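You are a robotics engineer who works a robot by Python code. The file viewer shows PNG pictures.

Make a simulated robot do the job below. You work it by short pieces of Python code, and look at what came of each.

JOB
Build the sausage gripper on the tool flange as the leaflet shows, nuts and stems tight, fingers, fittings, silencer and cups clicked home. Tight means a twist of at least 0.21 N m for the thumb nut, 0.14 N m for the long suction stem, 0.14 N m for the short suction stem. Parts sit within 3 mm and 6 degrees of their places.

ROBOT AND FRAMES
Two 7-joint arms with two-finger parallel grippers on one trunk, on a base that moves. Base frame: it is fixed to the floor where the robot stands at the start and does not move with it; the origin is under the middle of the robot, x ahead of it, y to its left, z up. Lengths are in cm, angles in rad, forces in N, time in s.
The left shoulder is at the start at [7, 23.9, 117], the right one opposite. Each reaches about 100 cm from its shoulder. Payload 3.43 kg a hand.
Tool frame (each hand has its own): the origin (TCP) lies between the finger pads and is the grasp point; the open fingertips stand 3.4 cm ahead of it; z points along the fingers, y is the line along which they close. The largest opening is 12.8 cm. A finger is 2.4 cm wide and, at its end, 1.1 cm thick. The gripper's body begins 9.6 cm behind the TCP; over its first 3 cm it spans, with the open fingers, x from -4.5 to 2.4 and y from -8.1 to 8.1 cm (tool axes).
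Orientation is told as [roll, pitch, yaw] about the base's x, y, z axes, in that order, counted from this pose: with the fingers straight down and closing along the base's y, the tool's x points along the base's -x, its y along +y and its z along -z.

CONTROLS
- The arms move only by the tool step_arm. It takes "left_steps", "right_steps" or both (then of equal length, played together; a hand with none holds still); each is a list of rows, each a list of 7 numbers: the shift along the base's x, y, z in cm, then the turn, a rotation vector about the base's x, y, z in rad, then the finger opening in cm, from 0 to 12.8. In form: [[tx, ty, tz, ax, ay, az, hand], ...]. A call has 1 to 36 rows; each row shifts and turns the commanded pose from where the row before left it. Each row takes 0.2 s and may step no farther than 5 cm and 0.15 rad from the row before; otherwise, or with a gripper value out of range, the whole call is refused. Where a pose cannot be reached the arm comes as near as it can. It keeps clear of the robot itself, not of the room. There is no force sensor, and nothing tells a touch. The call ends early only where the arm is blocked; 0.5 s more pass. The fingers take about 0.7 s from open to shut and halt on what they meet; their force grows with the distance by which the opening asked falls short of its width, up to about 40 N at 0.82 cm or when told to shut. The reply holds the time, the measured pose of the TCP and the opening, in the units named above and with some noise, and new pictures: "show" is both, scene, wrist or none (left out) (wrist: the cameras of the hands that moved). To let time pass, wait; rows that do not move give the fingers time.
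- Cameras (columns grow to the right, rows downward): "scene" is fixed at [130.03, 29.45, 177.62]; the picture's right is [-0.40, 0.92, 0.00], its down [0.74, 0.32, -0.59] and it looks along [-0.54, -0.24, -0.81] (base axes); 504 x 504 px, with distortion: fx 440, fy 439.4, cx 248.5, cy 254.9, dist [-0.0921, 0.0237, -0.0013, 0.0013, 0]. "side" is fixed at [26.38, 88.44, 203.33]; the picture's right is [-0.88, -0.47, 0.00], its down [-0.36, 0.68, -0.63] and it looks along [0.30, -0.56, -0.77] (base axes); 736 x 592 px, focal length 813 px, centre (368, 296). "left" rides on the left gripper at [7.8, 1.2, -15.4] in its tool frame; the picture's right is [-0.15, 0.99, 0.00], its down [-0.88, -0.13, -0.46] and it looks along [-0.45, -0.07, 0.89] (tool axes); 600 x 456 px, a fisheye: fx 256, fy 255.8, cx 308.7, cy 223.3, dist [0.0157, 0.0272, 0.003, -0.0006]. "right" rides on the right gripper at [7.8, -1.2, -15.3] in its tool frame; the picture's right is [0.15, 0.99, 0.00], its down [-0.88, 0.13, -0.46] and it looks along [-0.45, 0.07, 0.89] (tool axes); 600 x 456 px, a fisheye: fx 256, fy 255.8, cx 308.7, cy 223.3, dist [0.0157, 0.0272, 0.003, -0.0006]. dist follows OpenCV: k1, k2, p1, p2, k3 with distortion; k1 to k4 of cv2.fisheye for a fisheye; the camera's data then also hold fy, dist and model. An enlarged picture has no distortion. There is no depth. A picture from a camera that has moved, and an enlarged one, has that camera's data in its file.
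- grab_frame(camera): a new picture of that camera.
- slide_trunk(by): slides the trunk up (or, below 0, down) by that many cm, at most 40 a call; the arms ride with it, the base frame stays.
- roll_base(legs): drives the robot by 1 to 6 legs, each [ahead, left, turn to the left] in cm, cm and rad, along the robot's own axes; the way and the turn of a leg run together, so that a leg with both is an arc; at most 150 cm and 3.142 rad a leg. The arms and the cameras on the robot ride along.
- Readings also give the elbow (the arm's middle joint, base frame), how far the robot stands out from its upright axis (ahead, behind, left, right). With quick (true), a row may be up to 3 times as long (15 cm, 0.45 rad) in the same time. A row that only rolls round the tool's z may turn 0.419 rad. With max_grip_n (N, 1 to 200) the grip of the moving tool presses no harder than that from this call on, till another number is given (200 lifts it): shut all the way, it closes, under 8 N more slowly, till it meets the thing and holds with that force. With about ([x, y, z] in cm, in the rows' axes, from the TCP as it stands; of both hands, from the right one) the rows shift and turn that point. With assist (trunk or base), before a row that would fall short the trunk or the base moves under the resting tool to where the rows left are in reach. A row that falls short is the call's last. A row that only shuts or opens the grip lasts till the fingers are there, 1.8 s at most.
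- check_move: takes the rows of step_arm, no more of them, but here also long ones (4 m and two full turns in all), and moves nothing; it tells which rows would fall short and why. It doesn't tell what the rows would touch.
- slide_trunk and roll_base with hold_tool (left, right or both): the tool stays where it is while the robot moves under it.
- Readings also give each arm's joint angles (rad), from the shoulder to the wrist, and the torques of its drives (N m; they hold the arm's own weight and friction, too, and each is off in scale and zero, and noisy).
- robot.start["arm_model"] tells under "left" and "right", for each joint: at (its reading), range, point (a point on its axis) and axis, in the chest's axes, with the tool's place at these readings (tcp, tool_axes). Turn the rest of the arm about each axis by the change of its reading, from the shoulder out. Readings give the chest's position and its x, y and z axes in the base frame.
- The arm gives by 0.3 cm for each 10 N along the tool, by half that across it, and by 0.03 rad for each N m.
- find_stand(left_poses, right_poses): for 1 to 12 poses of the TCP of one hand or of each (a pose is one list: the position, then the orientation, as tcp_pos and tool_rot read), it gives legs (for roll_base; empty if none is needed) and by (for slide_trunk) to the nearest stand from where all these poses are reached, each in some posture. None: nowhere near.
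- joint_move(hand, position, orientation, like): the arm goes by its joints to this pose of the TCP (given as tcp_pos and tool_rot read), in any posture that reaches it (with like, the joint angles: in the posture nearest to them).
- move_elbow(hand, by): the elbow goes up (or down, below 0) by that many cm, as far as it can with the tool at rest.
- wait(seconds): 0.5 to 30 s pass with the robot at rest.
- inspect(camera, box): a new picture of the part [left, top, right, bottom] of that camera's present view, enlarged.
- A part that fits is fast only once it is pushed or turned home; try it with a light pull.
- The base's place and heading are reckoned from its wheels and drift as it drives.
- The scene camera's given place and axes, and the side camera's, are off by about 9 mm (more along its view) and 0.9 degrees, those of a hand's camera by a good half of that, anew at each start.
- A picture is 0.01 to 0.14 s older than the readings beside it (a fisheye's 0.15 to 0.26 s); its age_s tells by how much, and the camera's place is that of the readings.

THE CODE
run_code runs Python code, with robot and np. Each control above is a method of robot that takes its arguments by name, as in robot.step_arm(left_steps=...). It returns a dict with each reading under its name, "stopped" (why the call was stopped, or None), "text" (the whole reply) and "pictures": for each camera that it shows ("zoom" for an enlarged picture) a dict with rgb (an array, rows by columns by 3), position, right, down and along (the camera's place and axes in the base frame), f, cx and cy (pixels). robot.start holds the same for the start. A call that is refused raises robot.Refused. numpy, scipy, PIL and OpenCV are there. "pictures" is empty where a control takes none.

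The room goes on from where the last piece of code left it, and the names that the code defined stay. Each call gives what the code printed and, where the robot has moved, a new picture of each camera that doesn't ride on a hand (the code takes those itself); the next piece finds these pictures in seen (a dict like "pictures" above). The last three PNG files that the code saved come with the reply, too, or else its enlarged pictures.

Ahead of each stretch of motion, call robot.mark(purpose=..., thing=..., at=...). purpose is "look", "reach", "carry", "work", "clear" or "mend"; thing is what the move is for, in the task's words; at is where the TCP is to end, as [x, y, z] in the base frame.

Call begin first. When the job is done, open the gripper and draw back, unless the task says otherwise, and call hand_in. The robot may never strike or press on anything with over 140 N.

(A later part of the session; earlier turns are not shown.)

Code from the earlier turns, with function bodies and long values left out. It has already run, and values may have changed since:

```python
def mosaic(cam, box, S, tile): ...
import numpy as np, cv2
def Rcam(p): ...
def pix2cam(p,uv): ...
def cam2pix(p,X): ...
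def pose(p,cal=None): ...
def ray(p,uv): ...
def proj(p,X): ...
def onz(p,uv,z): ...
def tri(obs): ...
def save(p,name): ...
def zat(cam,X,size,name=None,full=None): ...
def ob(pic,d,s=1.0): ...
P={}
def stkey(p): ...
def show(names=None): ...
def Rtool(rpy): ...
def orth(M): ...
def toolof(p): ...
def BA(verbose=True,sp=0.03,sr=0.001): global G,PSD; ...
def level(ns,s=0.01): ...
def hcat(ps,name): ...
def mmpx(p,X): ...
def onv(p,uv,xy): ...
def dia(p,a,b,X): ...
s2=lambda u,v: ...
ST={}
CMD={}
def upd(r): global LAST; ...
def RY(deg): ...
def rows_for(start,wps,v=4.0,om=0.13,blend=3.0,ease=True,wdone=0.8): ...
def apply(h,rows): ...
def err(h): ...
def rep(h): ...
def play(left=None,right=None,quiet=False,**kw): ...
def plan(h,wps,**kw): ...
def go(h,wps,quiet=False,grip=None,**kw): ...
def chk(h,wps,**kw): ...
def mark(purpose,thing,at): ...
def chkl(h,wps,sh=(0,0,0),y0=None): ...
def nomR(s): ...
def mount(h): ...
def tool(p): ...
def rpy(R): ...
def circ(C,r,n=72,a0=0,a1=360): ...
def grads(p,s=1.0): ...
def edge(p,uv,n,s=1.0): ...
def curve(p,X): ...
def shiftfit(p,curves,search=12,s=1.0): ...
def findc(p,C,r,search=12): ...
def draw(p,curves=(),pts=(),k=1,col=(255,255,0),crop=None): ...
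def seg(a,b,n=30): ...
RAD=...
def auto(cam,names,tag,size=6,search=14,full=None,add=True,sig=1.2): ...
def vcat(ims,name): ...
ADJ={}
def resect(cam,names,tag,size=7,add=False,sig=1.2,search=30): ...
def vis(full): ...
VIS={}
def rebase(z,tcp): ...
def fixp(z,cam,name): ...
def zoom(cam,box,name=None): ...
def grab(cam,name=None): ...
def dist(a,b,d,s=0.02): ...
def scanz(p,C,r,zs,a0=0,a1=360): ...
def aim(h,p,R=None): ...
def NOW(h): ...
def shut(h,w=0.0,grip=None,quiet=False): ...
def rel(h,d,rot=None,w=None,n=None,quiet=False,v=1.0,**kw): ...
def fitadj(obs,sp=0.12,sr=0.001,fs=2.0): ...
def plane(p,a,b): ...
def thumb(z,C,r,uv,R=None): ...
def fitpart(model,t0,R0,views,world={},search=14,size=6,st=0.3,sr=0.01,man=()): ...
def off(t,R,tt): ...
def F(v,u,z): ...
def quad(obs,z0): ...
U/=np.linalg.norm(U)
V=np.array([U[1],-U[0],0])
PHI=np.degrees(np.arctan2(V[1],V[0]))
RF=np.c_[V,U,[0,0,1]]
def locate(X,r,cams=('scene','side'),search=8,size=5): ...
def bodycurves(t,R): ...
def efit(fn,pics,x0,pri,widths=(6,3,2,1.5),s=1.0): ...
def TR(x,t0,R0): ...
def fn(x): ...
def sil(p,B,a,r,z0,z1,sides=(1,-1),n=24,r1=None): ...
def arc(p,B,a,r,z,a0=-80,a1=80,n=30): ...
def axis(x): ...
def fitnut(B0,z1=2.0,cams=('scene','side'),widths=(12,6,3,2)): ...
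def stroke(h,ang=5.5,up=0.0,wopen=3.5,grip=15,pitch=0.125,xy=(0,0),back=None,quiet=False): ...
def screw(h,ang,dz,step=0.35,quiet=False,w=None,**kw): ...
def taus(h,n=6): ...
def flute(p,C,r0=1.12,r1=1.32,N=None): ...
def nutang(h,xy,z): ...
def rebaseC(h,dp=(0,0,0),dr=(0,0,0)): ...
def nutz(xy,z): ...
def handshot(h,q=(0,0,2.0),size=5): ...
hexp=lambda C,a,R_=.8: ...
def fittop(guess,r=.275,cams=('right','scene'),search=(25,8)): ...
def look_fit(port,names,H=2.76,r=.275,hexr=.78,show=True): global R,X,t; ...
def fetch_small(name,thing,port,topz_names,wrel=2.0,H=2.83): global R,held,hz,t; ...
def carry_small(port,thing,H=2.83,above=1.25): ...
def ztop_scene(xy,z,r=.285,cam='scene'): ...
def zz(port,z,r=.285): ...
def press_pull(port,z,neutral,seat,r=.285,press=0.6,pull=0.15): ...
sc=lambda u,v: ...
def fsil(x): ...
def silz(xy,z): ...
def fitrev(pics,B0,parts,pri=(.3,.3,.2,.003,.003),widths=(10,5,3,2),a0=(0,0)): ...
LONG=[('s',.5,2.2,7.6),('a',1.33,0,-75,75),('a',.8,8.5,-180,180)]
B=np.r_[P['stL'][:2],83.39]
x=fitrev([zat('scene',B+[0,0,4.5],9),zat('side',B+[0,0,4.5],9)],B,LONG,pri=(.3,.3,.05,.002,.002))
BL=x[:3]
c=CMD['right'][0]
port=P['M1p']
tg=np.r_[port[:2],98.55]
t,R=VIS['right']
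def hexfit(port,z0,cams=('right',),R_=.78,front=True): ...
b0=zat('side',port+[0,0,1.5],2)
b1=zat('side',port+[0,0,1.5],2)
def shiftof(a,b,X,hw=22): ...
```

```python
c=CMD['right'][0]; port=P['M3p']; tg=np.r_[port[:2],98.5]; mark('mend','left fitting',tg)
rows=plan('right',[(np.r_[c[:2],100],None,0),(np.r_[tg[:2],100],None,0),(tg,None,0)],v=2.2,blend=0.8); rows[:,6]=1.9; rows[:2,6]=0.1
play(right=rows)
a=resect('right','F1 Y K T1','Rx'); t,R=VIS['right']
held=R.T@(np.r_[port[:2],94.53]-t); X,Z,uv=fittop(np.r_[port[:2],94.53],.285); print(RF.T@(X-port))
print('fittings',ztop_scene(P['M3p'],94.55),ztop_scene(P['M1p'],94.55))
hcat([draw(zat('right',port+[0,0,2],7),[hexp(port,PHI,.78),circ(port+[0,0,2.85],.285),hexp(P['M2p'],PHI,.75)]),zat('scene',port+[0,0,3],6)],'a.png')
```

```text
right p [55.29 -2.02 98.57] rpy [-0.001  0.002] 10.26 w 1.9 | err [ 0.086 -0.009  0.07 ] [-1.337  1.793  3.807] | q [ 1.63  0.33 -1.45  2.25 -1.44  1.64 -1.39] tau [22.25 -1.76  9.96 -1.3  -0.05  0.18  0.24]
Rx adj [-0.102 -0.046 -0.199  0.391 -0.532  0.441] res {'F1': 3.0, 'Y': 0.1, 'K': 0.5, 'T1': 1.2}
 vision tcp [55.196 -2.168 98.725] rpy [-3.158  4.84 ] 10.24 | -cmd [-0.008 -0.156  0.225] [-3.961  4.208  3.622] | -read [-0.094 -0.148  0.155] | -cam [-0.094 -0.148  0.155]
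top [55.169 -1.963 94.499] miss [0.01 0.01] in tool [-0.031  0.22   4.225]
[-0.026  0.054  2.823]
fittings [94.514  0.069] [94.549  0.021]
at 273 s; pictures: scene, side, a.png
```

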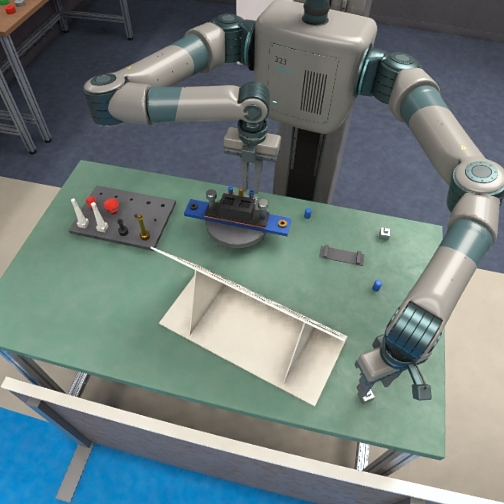

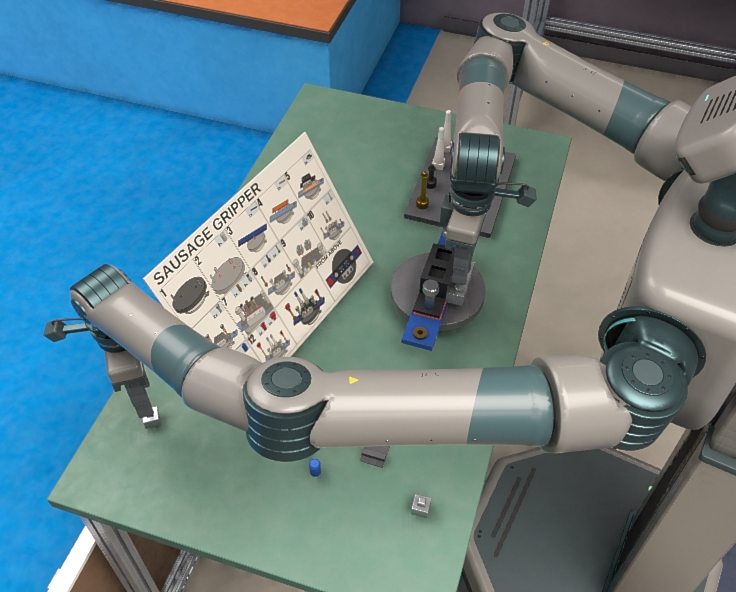

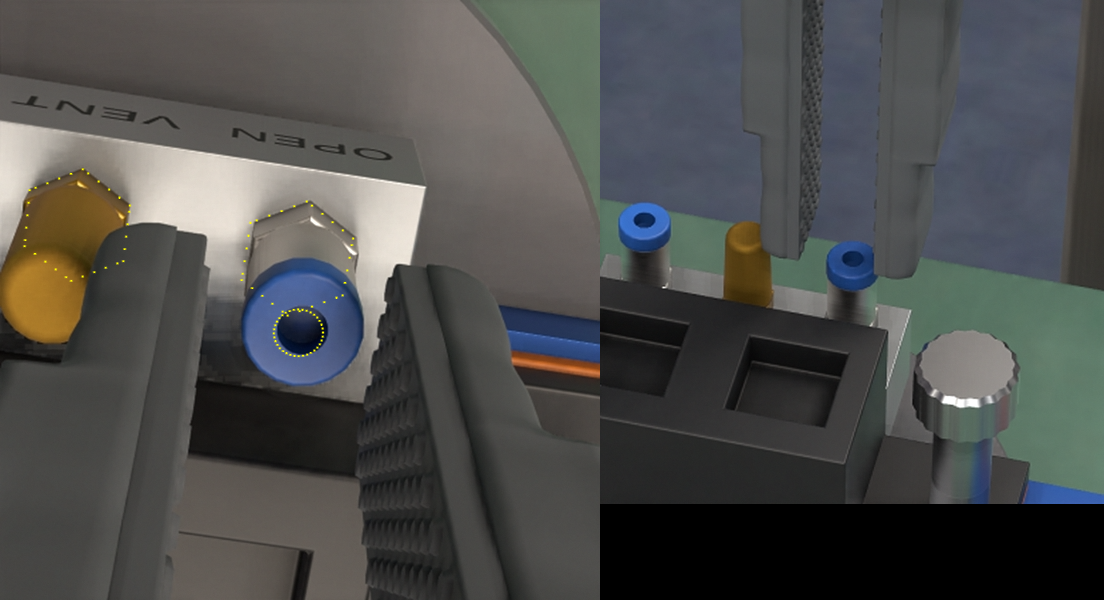

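```python
rel('right',0.2*U+[0,0,-0.45],n=2)
resect('right','F1 Y K T1','Rx'); t,R=VIS['right']; X,Z,uv=fittop(np.r_[port[:2],94.52],.285); h_=R.T@(X-t)
if -0.12<h_[1]<0.08:
    rel('right',[0,0,96.4-t[2]],n=3)
    resect('right','F1 Y K T1','Rx'); t,R=VIS['right']; X,Z,uv=fittop(np.r_[port[:2],94.52],.285)
hcat([zat('right',port+[0,0,2],7),zat('scene',port+[0,0,3],6)],'a.png')
```

```text
right p [55.2  -1.8  98.08] rpy [-0.003  0.006] 10.2 w 1.9 | err [0.031 0.015 0.03 ] [-4.007  5.38   2.815] | q [ 1.62  0.32 -1.46  2.25 -1.45  1.64 -1.38] tau [22.18 -1.25 10.14 -1.19 -0.04  0.23  0.21]
Rx adj [-0.067 -0.004 -0.127 -0.142  0.263 -0.326] res {'F1': 4.9, 'Y': 0.6, 'K': 1.3, 'T1': 0.8}
 vision tcp [55.164 -1.878 98.193] rpy [-4.758  5.114] 10.13 | -cmd [-0.005 -0.064  0.143] [-5.58   4.201  1.66 ] | -read [-0.036 -0.078  0.113] | -cam [-0.036 -0.078  0.113]
top [55.167 -1.947 94.503] miss [0.006 0.006] in tool [-0.01 -0.05  3.69]
right p [55.12 -1.8  96.17] rpy [-0.002  0.   ] 10.2 w 1.9 | err [-0.049  0.015 -0.087] [-1.969 -0.351  2.806] | q [ 1.59  0.32 -1.49  2.26 -1.5   1.63 -1.38] tau [22.56 -0.8  10.15 -1.2   0.04  0.17  0.21]
Rx adj [-0.035  0.003 -0.103  0.215 -0.43   0.328] res {'F1': 6.6, 'Y': 0.1, 'K': 0.4, 'T1': 1.4}
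 vision tcp [55.089 -1.855 96.261] rpy [-2.299 -0.727] 10.21 | -cmd [-0.081 -0.04   0.004] [-2.135 -1.12   3.008] | -read [-0.031 -0.055  0.091] | -cam [-0.031 -0.055  0.091]
top [55.137 -1.969 94.466] miss [0.003 0.003] in tool [-0.026 -0.116  1.795]
at 275 s; pictures: scene, side, a.png
```

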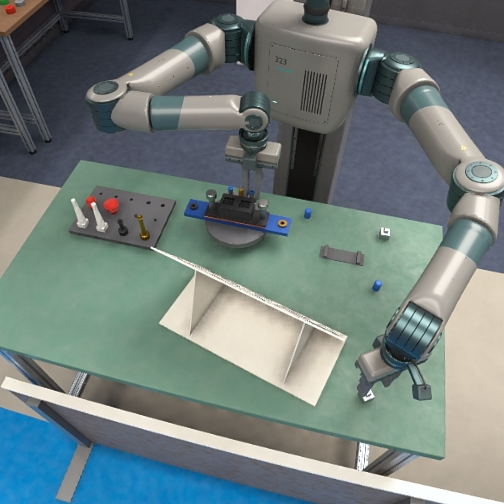

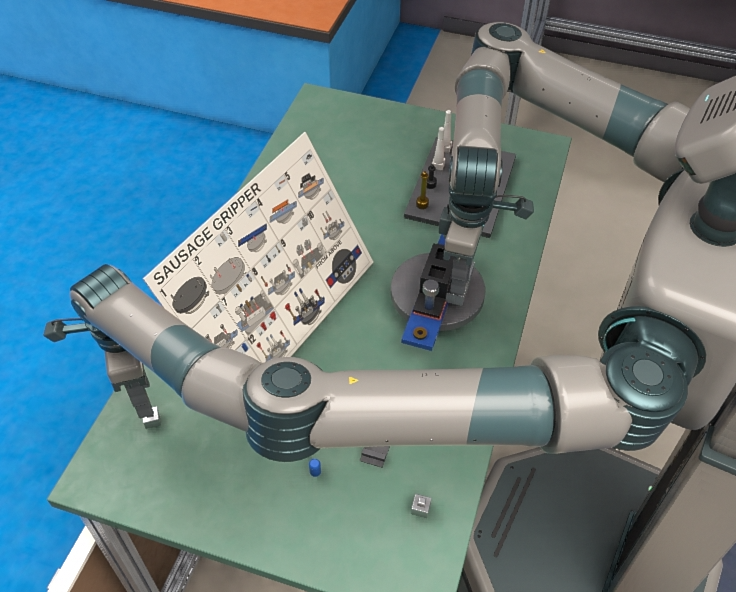

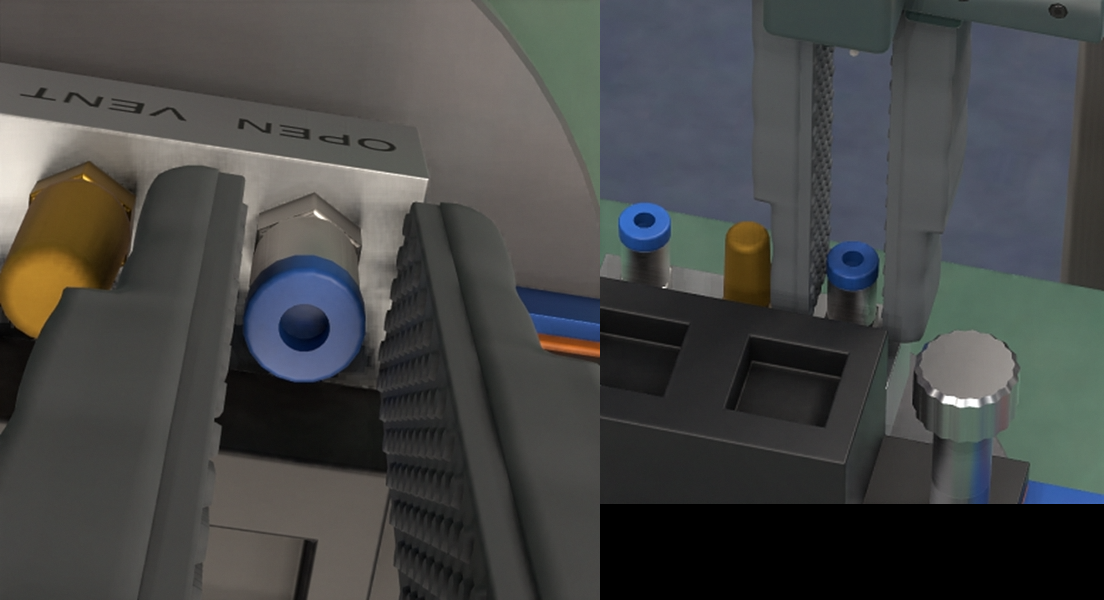

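```python
rel('right',-0.08*U,quiet=True); shut('right',0,grip=30); z=zz(port,94.52); neutral=CMD['right'][0][2]-z
play(right=[[0,0,0.2*k,0,0,0,0] for k in(.6,.4)]); z1=zz(port,z); print('rise',z1-z)
```

```text
right p [55.22 -2.01 96.11] rpy [-0.001  0.   ] 10.2 w 1.3 | err [ 0.037 -0.117 -0.147] [-0.984 -0.176  2.806] | q [ 1.59  0.33 -1.49  2.26 -1.51  1.63 -1.38] tau [23.11 -2.39 11.45 -1.45 -0.4   0.13  0.05]
   scene z 94.522 lat 0.048 | cmd z - top 1.736
right p [55.23 -2.   96.11] rpy [-0.002  0.001] 10.2 w 1.3 | err [ 0.047 -0.107 -0.347] [-2.145  0.633  2.807] | q [ 1.59  0.32 -1.49  2.26 -1.5   1.63 -1.38] tau [25.27 -1.91 12.67 -1.44 -0.21  0.12  0.28]
   scene z 94.523 lat 0.034 | cmd z - top 1.935
rise 0.0011342038245771846
at 276 s; pictures: scene, side, 1037_zoom.png, 1040_zoom.png
```

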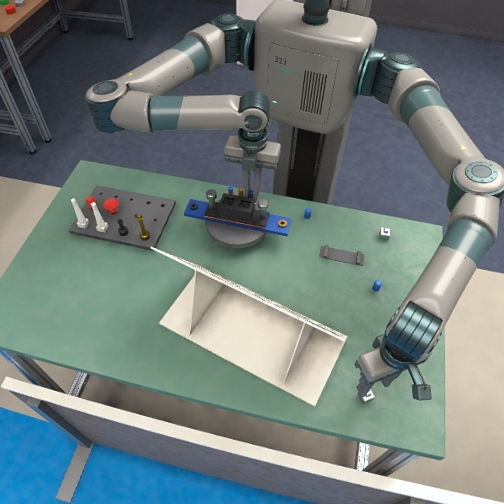

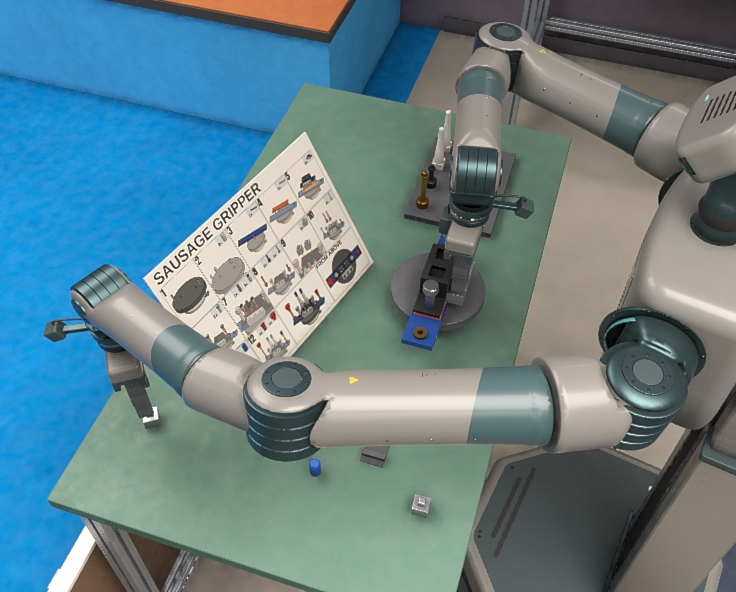

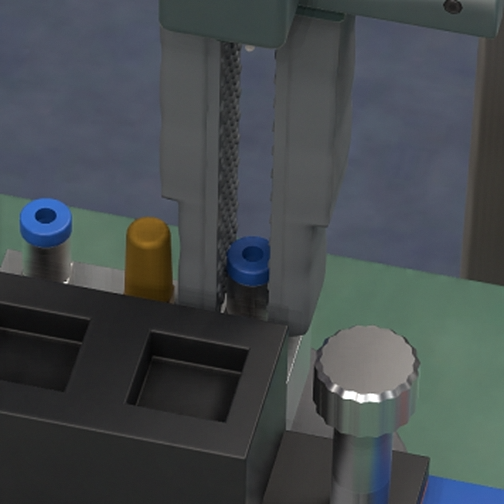

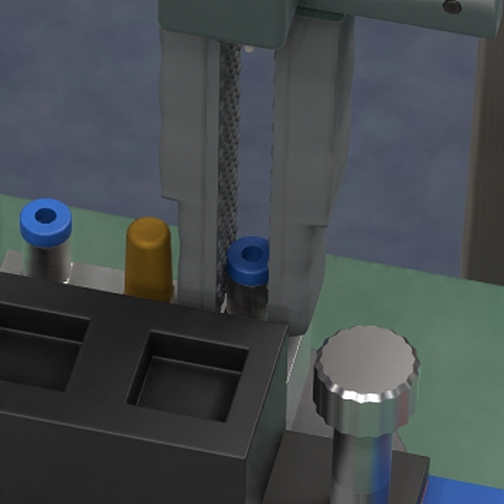

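```python
for i in range(2):
    upd(robot.wait(seconds=1.0)); rep('right'); z1=zz(port,z)
save(zat('right',port+[0,0,1],4),'a.png')
```

```text
right p [55.23 -2.   96.11] rpy [-0.004  0.001] 10.2 w 1.3 | err [ 0.047 -0.107 -0.347] [-4.113  0.282  2.808] | q [ 1.59  0.32 -1.49  2.26 -1.5   1.63 -1.38] tau [25.2  -1.96 12.85 -1.45 -0.45  0.03  0.09]
   scene z 94.523 lat 0.034 | cmd z - top 1.935
right p [55.23 -2.   96.12] rpy [-0.002  0.001] 10.2 w 1.3 | err [ 0.047 -0.107 -0.337] [-2.145  0.633  2.807] | q [ 1.59  0.32 -1.49  2.26 -1.5   1.63 -1.38] tau [25.28 -1.74 13.34 -1.86 -0.52  0.01  0.09]
   scene z 94.523 lat 0.034 | cmd z - top 1.935
at 278 s; pictures: scene, side, a.png
```

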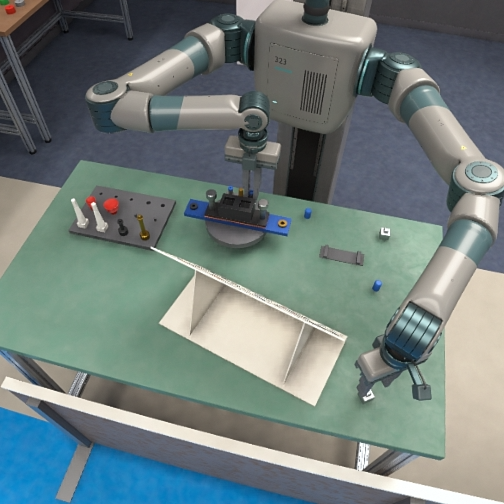

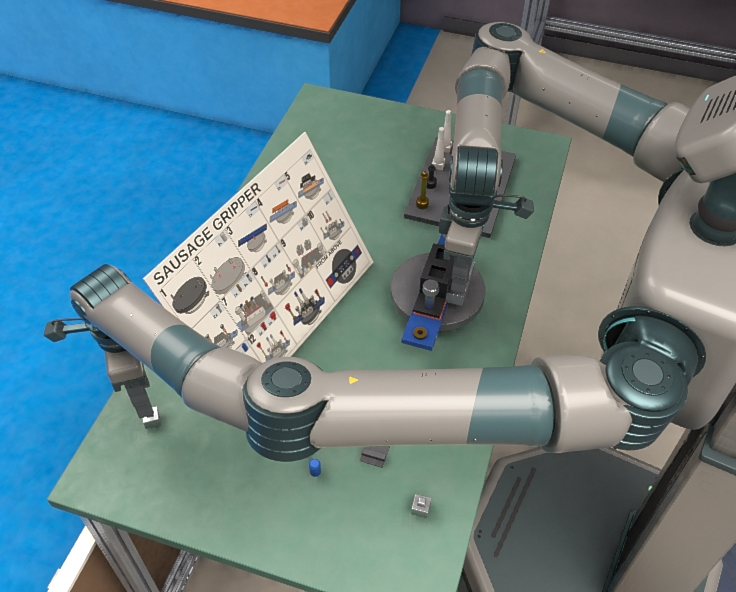

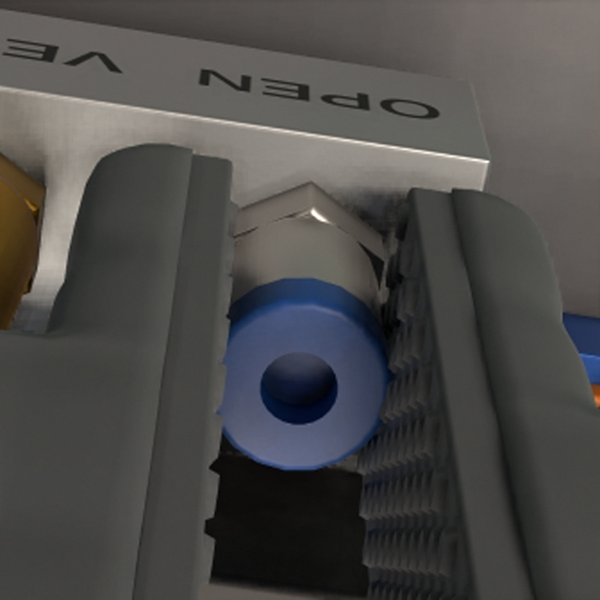

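```python
rel('right',[0,0,-0.38],n=2,quiet=True)
c=CMD['right'][0]; mark('clear','left fitting',c+[0,0,5]); shut('right',1.8,quiet=True)
tg=np.r_[BL[:2]+[-0.02,0.1],87.05]; mark('reach','long suction stem',tg)
def late(rows,k,w0,w1):
    rows=np.array(rows); rows[:k,6]=w0; rows[k:,6]=w1; return rows
up=np.array([[0,0,.8,0,0,0,1.8],[0,0,1.4,0,0,0,1.8]])
rows=rows_for((c+[0,0,2.2],CMD['right'][1],1.8),[(np.r_[c[:2],101.5],None,1.8),(np.r_[tg[:2],101],None,4.0),(tg,PHI,4.0)],blend=1.5,v=3.5)
play(right=np.vstack([up,late(rows,3,1.8,4.0)]))
a=resect('right','T1 T2 K','Rx'); t,R=VIS['right']; print('base in tool',R.T@(BL-t))
print('silencer',silz(P['M2p'],91.8),'fittings',ztop_scene(P['M3p'],94.55),ztop_scene(P['M1p'],94.55))
hcat([draw(zat('right',BL+[0,0,3],9),[circ(BL,1.33),circ(BL+[0,0,8.5],.8)]),zat('side',P['M2p']+[0,0,1.5],7)],'b.png')
```

```text
right p [ 73.4  -25.9   87.13] rpy [-0.004  0.001] 10.08 w 4.01 | err [-0.047  0.12   0.08 ] [-4.113  0.286  0.808] | q [ 1.41  0.83 -1.5   1.87 -1.7   1.56 -2.28] tau [23.14  0.11 11.85  0.03  0.04  0.25  0.22]
Rx adj [-0.147 -0.056 -0.051  0.005 -0.006 -0.291] res {'T1': 4.2, 'T2': 0.2, 'K': 0.5}
 vision tcp [ 73.377 -26.063  87.15 ] rpy [-3.481  2.94 ] 10.14 | -cmd [-0.069 -0.043  0.1  ] [-3.942  2.284  1.8  ] | -read [-0.023 -0.163  0.02 ] | -cam [-0.023 -0.163  0.02 ]
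base in tool [-0.089 -0.059  3.692]
efit med 0.3 used 54 / 54
silencer 91.81284607906169 fittings [94.522  0.034] [94.549  0.021]
at 284 s; pictures: scene, side, a.png, b.png
```

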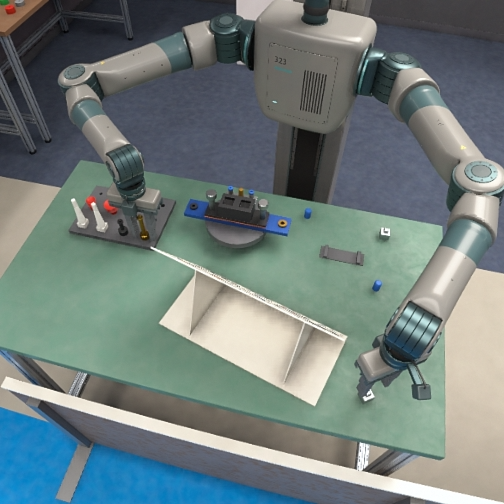

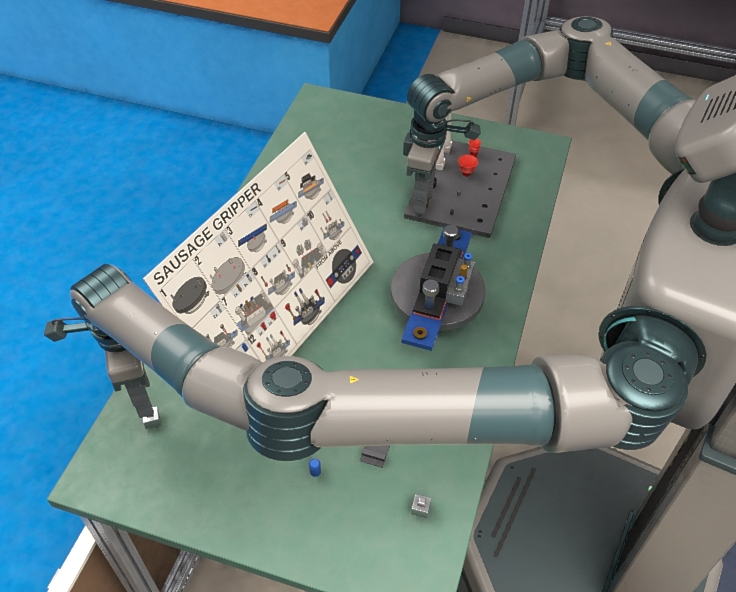

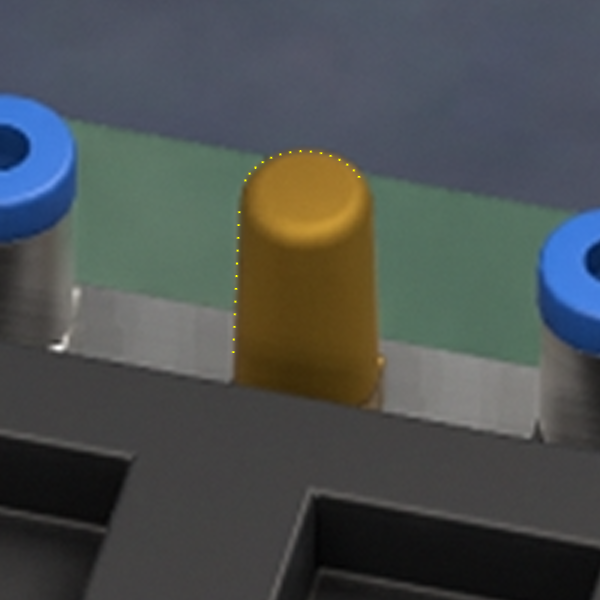

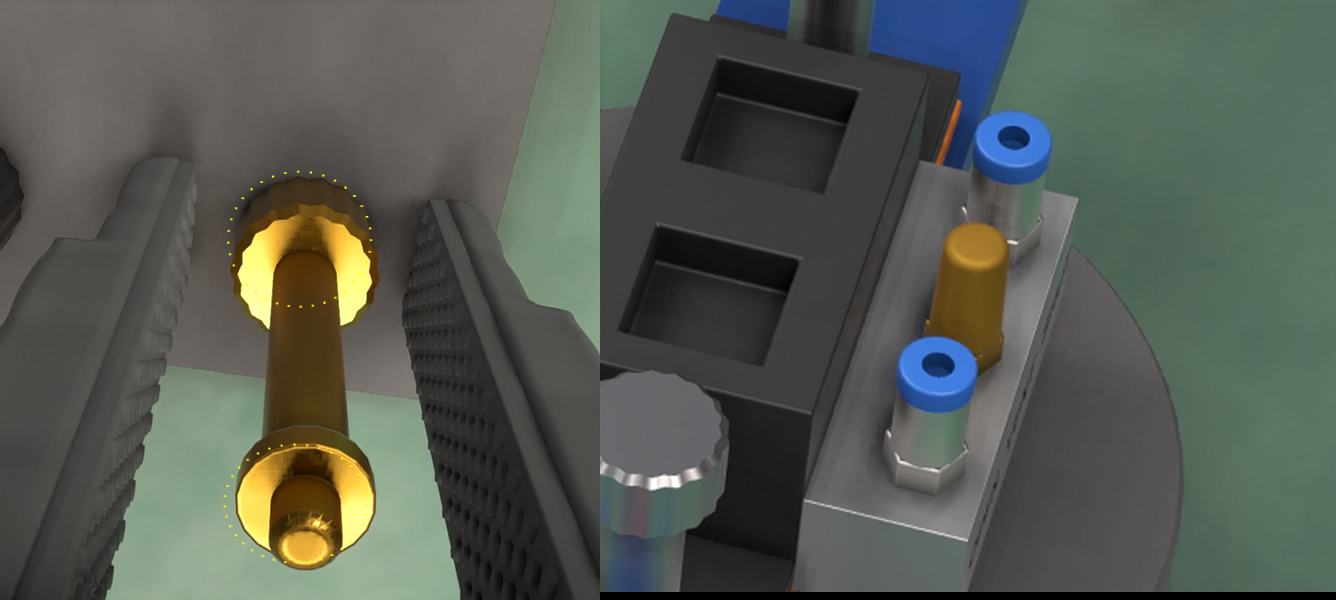

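```python
shut('right',0,grip=25)
c=CMD['right'][0]; held=np.array([-0.09,0,3.72]); Rg=RY(85); tg=P['Y']+[0,0,1.7]-Rg@held
mark('carry','long suction stem',tg)
wp=[(c+[0,0,5],None,None),(np.r_[c[:2]+[-3,5],101.5],20,None),(np.r_[tg[:2]+[1,0],102],82,None),(tg+[0,0,2],85,None),(tg-[0,0.05,0.05],85,None)]
print(chk('right',wp)); go('right',wp,v=3.5,om=0.128,blend=2)
P['F3']=np.r_[P['M3p'][:2],94.53]
resect('right','F1 F3 K','Rx'); t,R=VIS['right']
B=t+R@held
x=fitrev([zat('scene',B+[0,0,2],8),zat('side',B+[0,0,2],8)],B,[('s',.5,2.2,6),('a',1.30,0,-60,60)],pri=(.2,.2,.2,.004,.004));print(x,'off',RF.T@(x[:3]-P['Y']),'tool',R.T@(x[:3]-t))
save(draw(zat('right',B+[0,0,1],8),[circ(x[:3],1.3),circ(P['Y'],.54)]),'b.png')
```

```text
right p [ 73.25 -25.97  87.18] rpy [-0.002  0.   ] 10.2 w 2.5 | err [-0.197  0.05   0.13 ] [-1.969 -0.351  2.806] | q [ 1.41  0.83 -1.5   1.87 -1.7   1.56 -2.28] tau [23.97  0.57 11.59 -0.3  -0.2   0.22  0.18]
every row is in reach
right p [57.66  8.35 94.52] rpy [-0.001  0.   ] 85.03 w 2.47 | err [-0.103  0.194 -0.167] [-0.087 -0.996  0.47 ] | q [ 1.53  0.09 -1.49  1.99 -1.58  1.66 -2.72] tau [24.7  -1.63 12.16 -0.89  0.16  0.29  0.1 ]
Rx adj [ 0.241  0.094  0.056 -0.127  0.131  0.174] res {'F1': 0.6, 'F3': 15.6, 'K': 0.1}
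 vision tcp [57.41   8.447 94.514] rpy [0.927 0.572] 84.91 | -cmd [-0.353  0.291 -0.173] [-0.488  0.974 -1.536] | -read [-0.25   0.097 -0.006] | -cam [-0.25   0.097 -0.006]
efit med 0.27 used 142 / 156
[57.427  8.422 90.778  0.    -0.   ] off [-0.317  0.184  1.461] tool [ 0.021 -0.022  3.736]
at 290 s; pictures: scene, side, a.png, b.png
```

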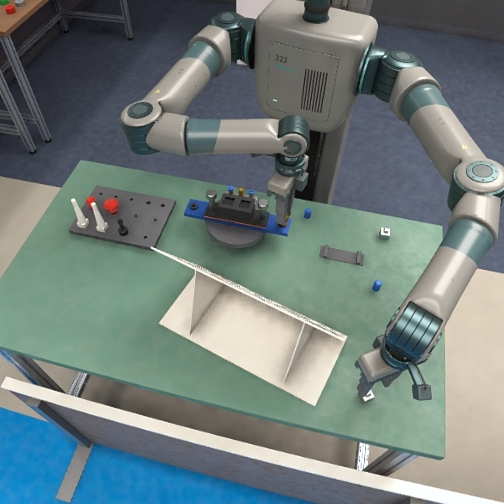

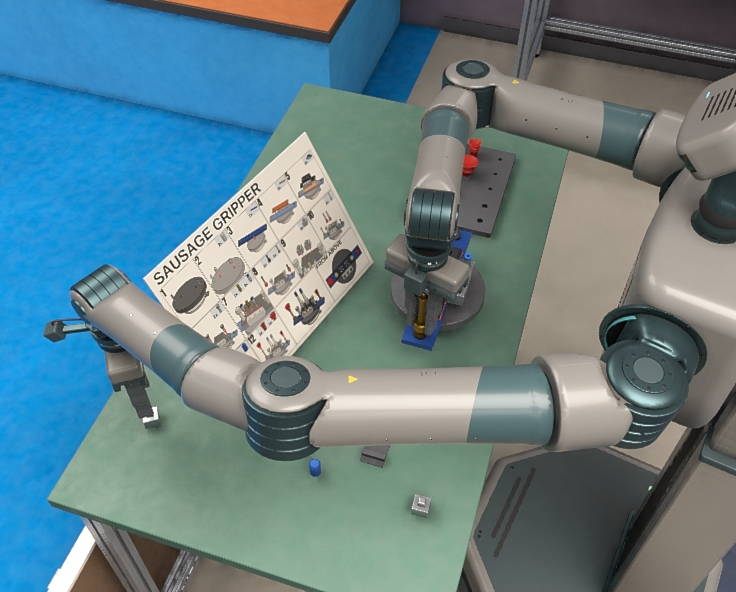

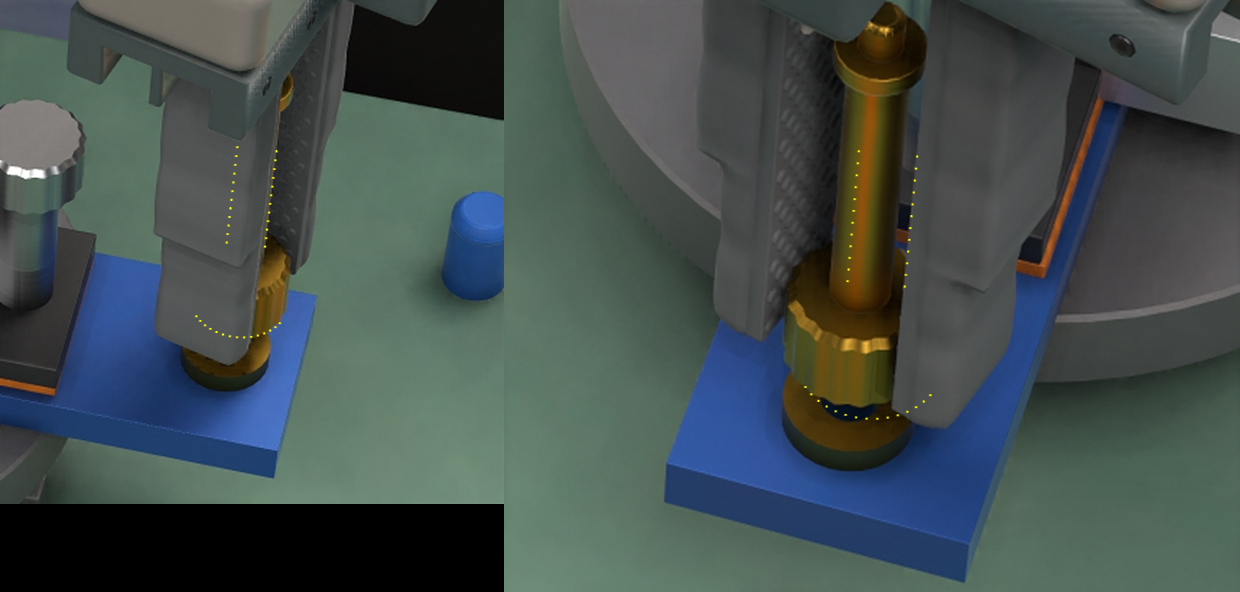

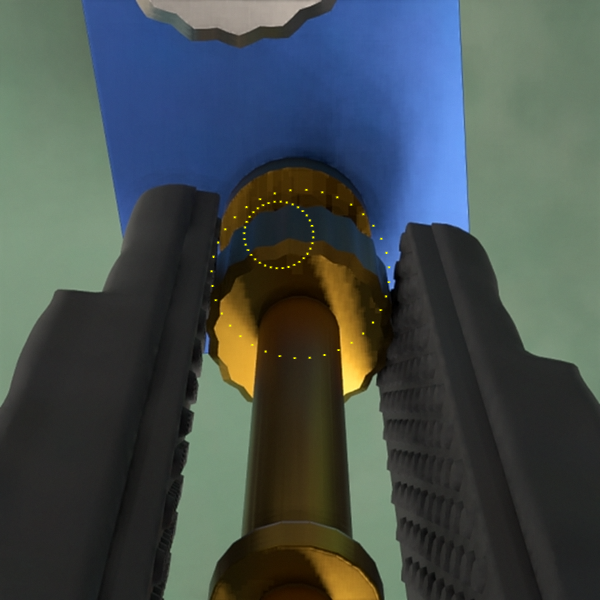

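```python
P['NL']=np.r_[P['sL'][:2],95.85];P['NR']=np.r_[P['sR'][:2],95.85];RAD.update(NL=1.2,NR=1.2)
a=resect('right','F1 F3 NL','Rx',search=20); t,R=VIS['right']; B=t+R@held
zs,zd,zr=zat('scene',B+[0,0,2],6,'s'),zat('side',B+[0,0,2],8,'d'),zat('right',B+[0,0,2],9,'r')
x=fitrev([zd,zr],B,dict(side=[('s',.52,3.0,6.5),('a',1.22,0,-40,40),('a',.8,8.15,-70,70)],right=[('s',.52,2.5,6.5),('a',1.22,0,-50,50),('a',.8,8.15,-70,70)]),pri=(.2,.2,.2,.004,.004),widths=(14,8,4,2));print(x,'off',RF.T@(x[:3]-P['Y']),'tool',R.T@(x[:3]-t))
cs=[circ(x[:3],1.22),circ(P['Y'],1.15),circ(P['Y'],.54),circ(x[:3]+axis(x)*8.45,.8)]
hcat([draw(zr,cs),draw(zs,cs),draw(zd,cs)],'b.png');save(a,'t.png')
```

```text
Rx adj [ 0.032 -0.033 -0.035  0.048 -0.     0.088] res {'F1': 1.6, 'F3': 5.1, 'NL': 6.2}
 vision tcp [57.631  8.302 94.536] rpy [0.747 0.722] 84.91 | -cmd [-0.132  0.146 -0.151] [-0.653  0.808 -1.521] | -read [-0.029 -0.048  0.016] | -cam [-0.029 -0.048  0.016]
efit med 0.82 used 166 / 216
[57.697  8.405 90.801  0.001 -0.002] off [-0.054  0.121  1.484] tool [-0.111 -0.059  3.735]
at 290 s; pictures: a.png, b.png, t.png
```

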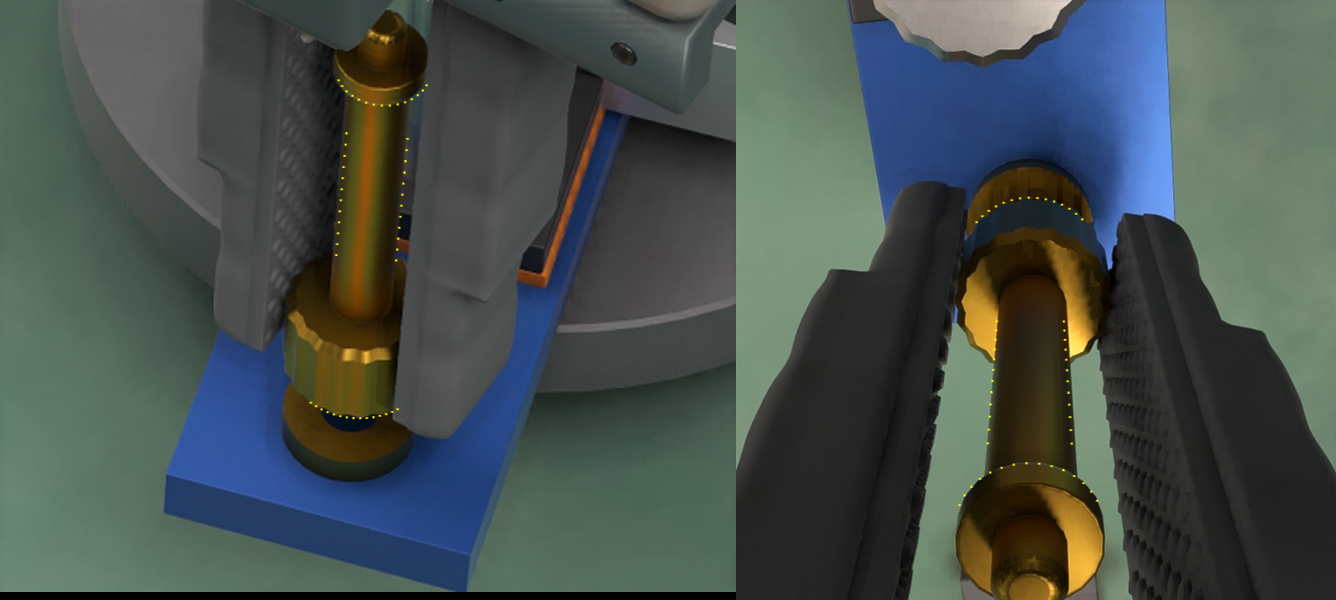

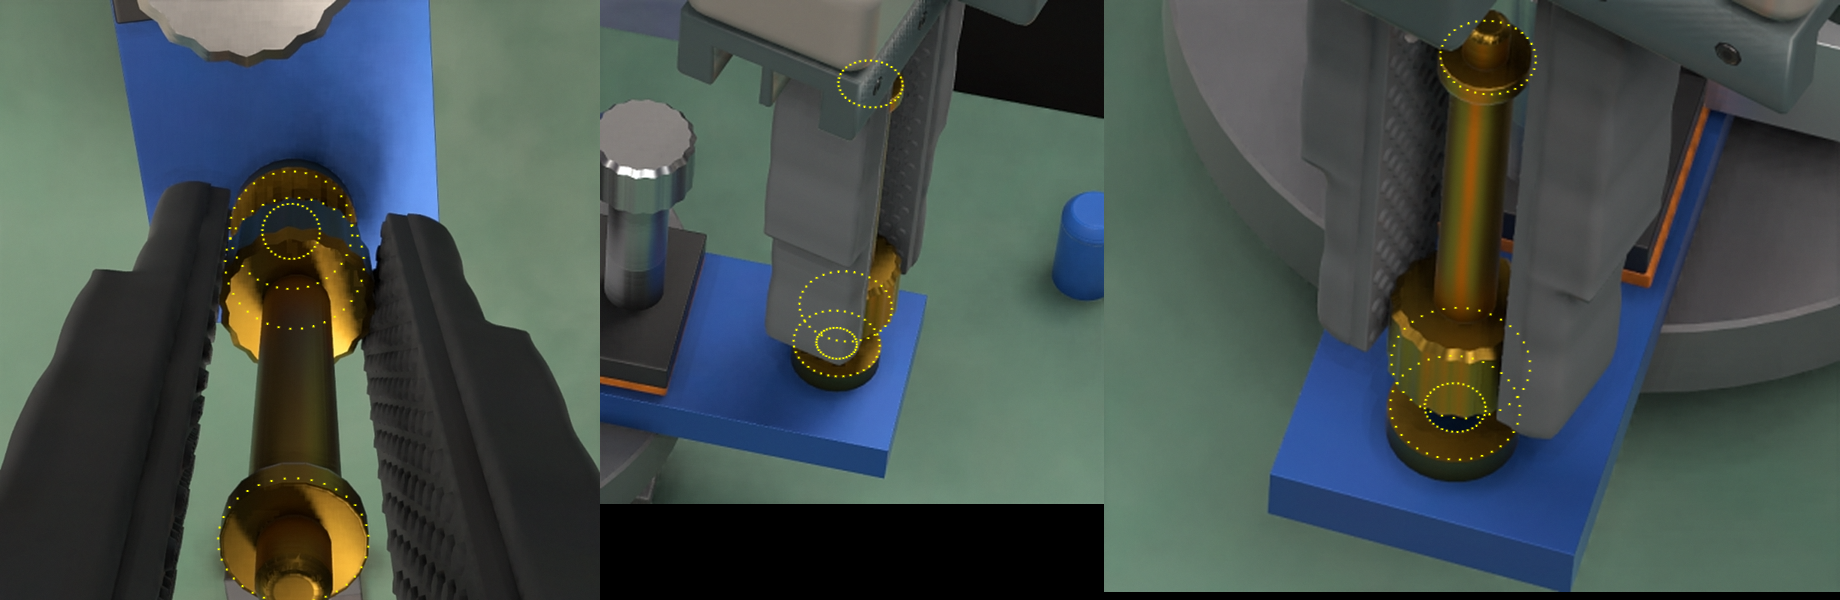

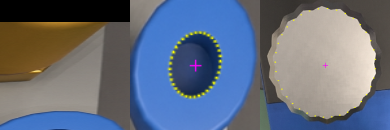

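```python
d=x[:3]-P['Y']; neutral=CMD['right'][0][2]-x[2]; mark('work','long suction stem',np.r_[P['Y'][:2],93.1])
def stemz(xy,z,parts,cam='side',lat=.02):
    B=np.r_[xy[:2],z]; x=fitrev([zat(cam,B+[0,0,2.5],8)],B,parts,pri=(lat,lat,.3,.003,.003),widths=(10,5,3,2))
    print('   shoulder above %.3f'%(x[2]-xy[2]),'lat',RF.T[:2]@(x[:3]-xy),'compression %.3f'%(neutral-(CMD['right'][0][2]-x[2]))); return x[2]
LS=[('s',.52,3.0,6.5),('a',1.22,0,-40,40),('a',.8,8.15,-70,70)]
play(right=[[-d[0]*.9,-d[1]*.9,-0.2,0,0,0,0],[0,0,-0.3,0,0,0,0],[0,0,-0.3,0,0,0,0]]); z=stemz(P['Y'],x[2]-0.8,LS)
if neutral-(CMD['right'][0][2]-z)<0.08:
    rel('right',[0,0,-0.3],n=1); z=stemz(P['Y'],z-0.2,LS)
```

```text
right p [57.73  8.1  93.98] rpy [-0.001  0.   ] 85.03 w 2.47 | err [-0.1    0.043  0.093] [-0.087 -0.996  0.47 ] | q [ 1.52  0.1  -1.5   2.   -1.6   1.65 -2.73] tau [23.68 -1.37 11.08 -0.3  -0.03  0.32  0.2 ]
efit med 0.46 used 101 / 108
   shoulder above 1.043 lat [0.026 0.003] compression 0.359
at 291 s; pictures: scene, side, a.png
```

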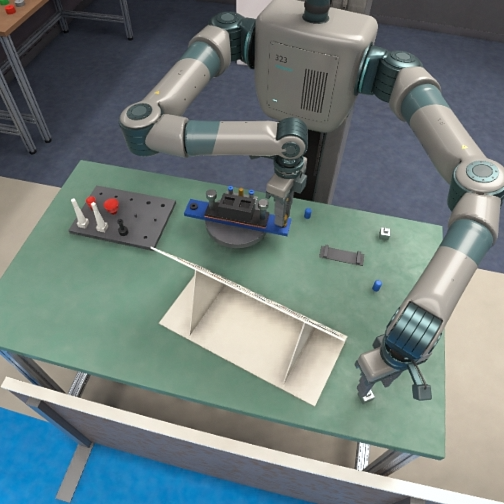

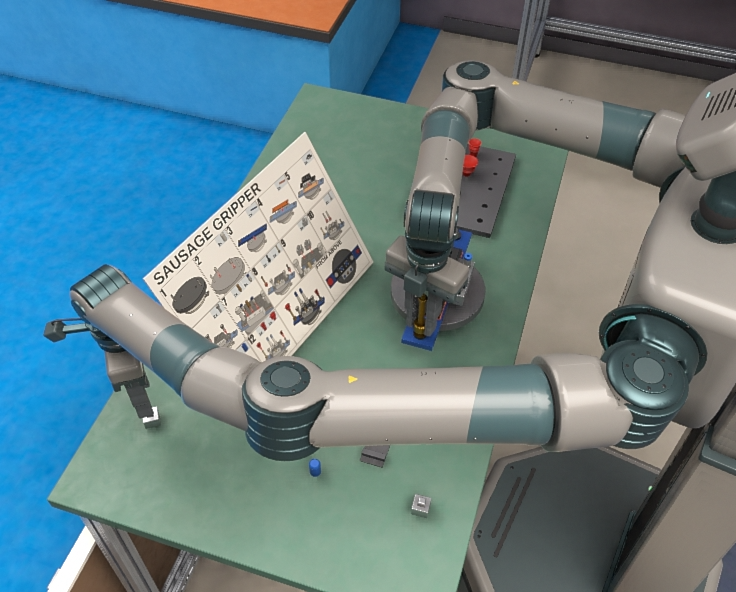

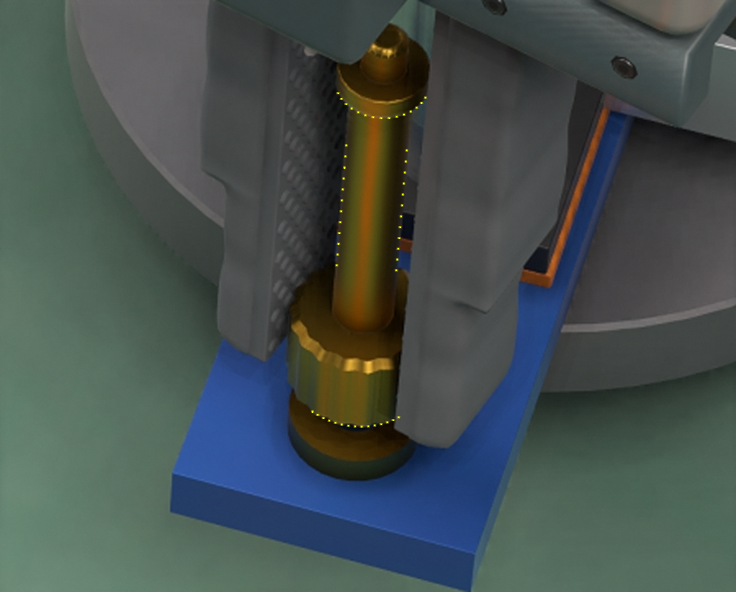

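```python
e3=np.array([0,0,1.])
def jointfit(h,B0,parts,land,cams,pri=(.2,.2,.2,.004,.004),widths=(14,8,4,2),size=9,up=2,a0=None):
    """round part + hand-camera pose against landmark curves land(p)"""
    f=grab(h); pics=[zat(c,B0+[0,0,up],size if c==h else 8,None,f if c==h else None) for c in cams]
    lp=[(zat(h,X,sz,None,f),fnc) for X,sz,fnc in land]
    def fn(x):
        for p in [q for q in pics if q['cam']==h]+[l[0] for l in lp]: p['adj']=x[5:11]
        out=[]
        for p in pics:
            cs=[]
            for q in parts[p['cam']]:
                cs+=sil(p,x[:3],axis(x),q[1],q[2],q[3],r1=q[4] if len(q)>4 else None) if q[0]=='s' else [arc(p,x[:3],axis(x),q[1],q[2],q[3],q[4])]
            out.append(cs)
        return out+[fnc(p) for p,fnc in lp]
    a=-ST[h]['R'][:,2] if a0 is None else a0
    allp=pics+[l[0] for l in lp]
    x=efit(fn,allp,np.r_[B0,a[0],a[1],np.zeros(6)],list(pri)+[.1]*3+[.001]*3,widths)
    ims=[draw(p,c) for p,c in zip(allp,fn(x))]
    hcat(ims[:len(pics)],'a.png'); hcat([cv2.resize(i,(400,400)) for i in ims[len(pics):]],'t.png')
    f['adj']=x[5:11].copy(); ADJ[h]=(stkey(f),f['adj']); vis(f); t,R=VIS[h]; print('base',x[:3],'tilt',x[3:5],'in tool',R.T@(x[:3]-t)); return x[:5]
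landY=[(P['Y'],6,lambda p:[arc(p,P['Y'],e3,1.15,-.6,-45,45)]),(P['F3'],5,lambda p:[circ(P['F3'],.285)]),(P['NL'],6,lambda p:[circ(P['NL'],1.2)])]
PL=dict(side=LS,right=[('s',.52,2.5,6.5),('a',1.22,0,-50,50),('a',.8,8.15,-70,70)])
x=jointfit('right',ST['right']['p']+ST['right']['R']@[-.11,-.06,3.735],PL,landY,('right','side')); print('off',RF.T@(x[:3]-P['Y']),'compression',neutral-(CMD['right'][0][2]-x[2]))
```

```text
efit med 0.6 used 319 / 390
 vision tcp [57.81   8.087 94.08 ] rpy [ 0.688 -1.696] 85.07 | -cmd [-0.019  0.029  0.193] [1.749 0.538 1.259] | -read [ 0.08  -0.013  0.1  ] | -cam [ 0.08  -0.013  0.1  ]
base [57.867  8.222 90.227] tilt [-0. -0.] in tool [-0.133 -0.048  3.853]
off [ 0.082 -0.089  0.91 ] compression 0.22638845714121203
at 291 s; pictures: a.png, t.png
```

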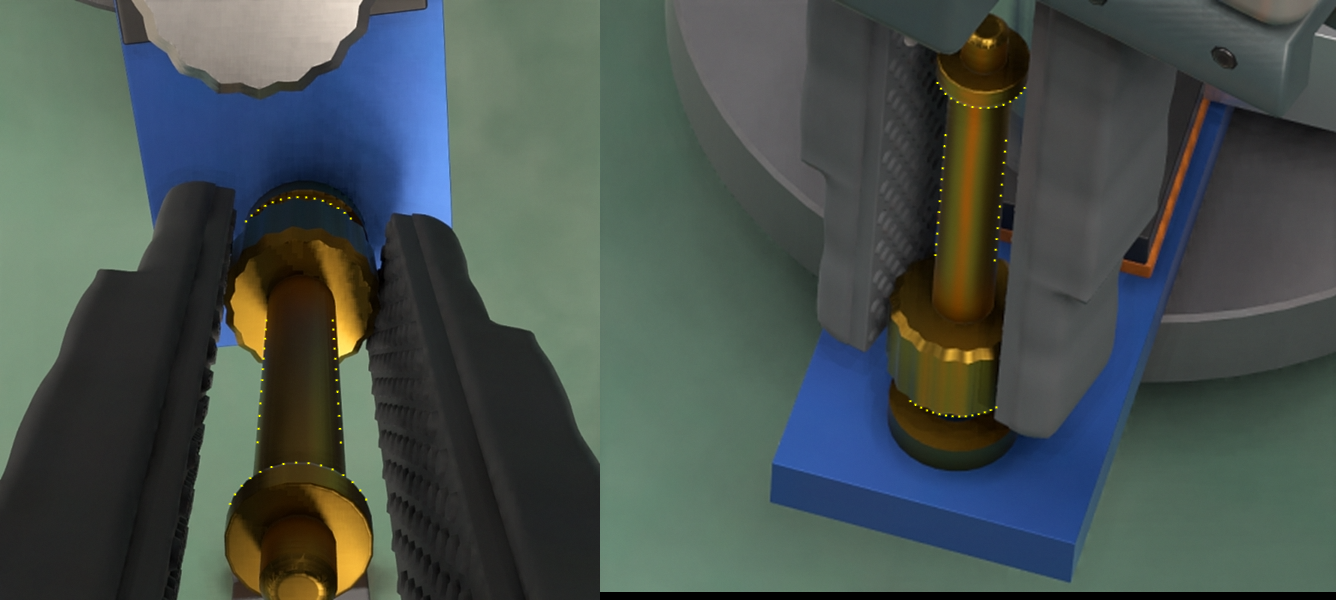

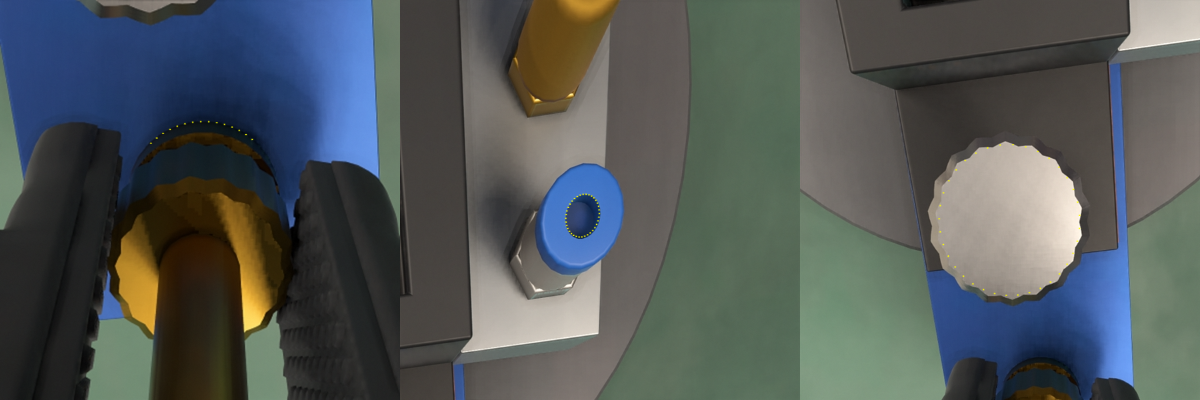

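```python
d=x[:3]-P['Y']
play(right=[[-d[0],-d[1],0.05,0,0,0,0],[0,0,-0.15,0,0,0,0]])
x=jointfit('right',ST['right']['p']+ST['right']['R']@[-.12,-.05,3.78],PL,landY,('right','side')); print('off',RF.T@(x[:3]-P['Y']),'compression',neutral-(CMD['right'][0][2]-x[2]))
```

```text
right p [57.8   8.08 93.87] rpy [-0.001  0.   ] 85.03 w 2.47 | err [ 0.067 -0.051  0.083] [-0.087 -0.996  0.47 ] | q [ 1.52  0.1  -1.51  2.   -1.6   1.65 -2.73] tau [23.88 -1.5  11.48 -0.53  0.    0.26  0.24]
efit med 0.51 used 311 / 390
 vision tcp [57.755  8.013 93.782] rpy [-0.978  0.639] 84.85 | -cmd [ 0.022 -0.118 -0.005] [-0.723 -0.918 -2.625] | -read [-0.045 -0.067 -0.088] | -cam [-0.045 -0.067 -0.088]
base [57.813  8.134 89.984] tilt [ 0.001 -0.001] in tool [-0.129 -0.043  3.798]
off [ 0.013 -0.166  0.667] compression 0.08294334628729416
at 292 s; pictures: scene, side, a.png, t.png
```

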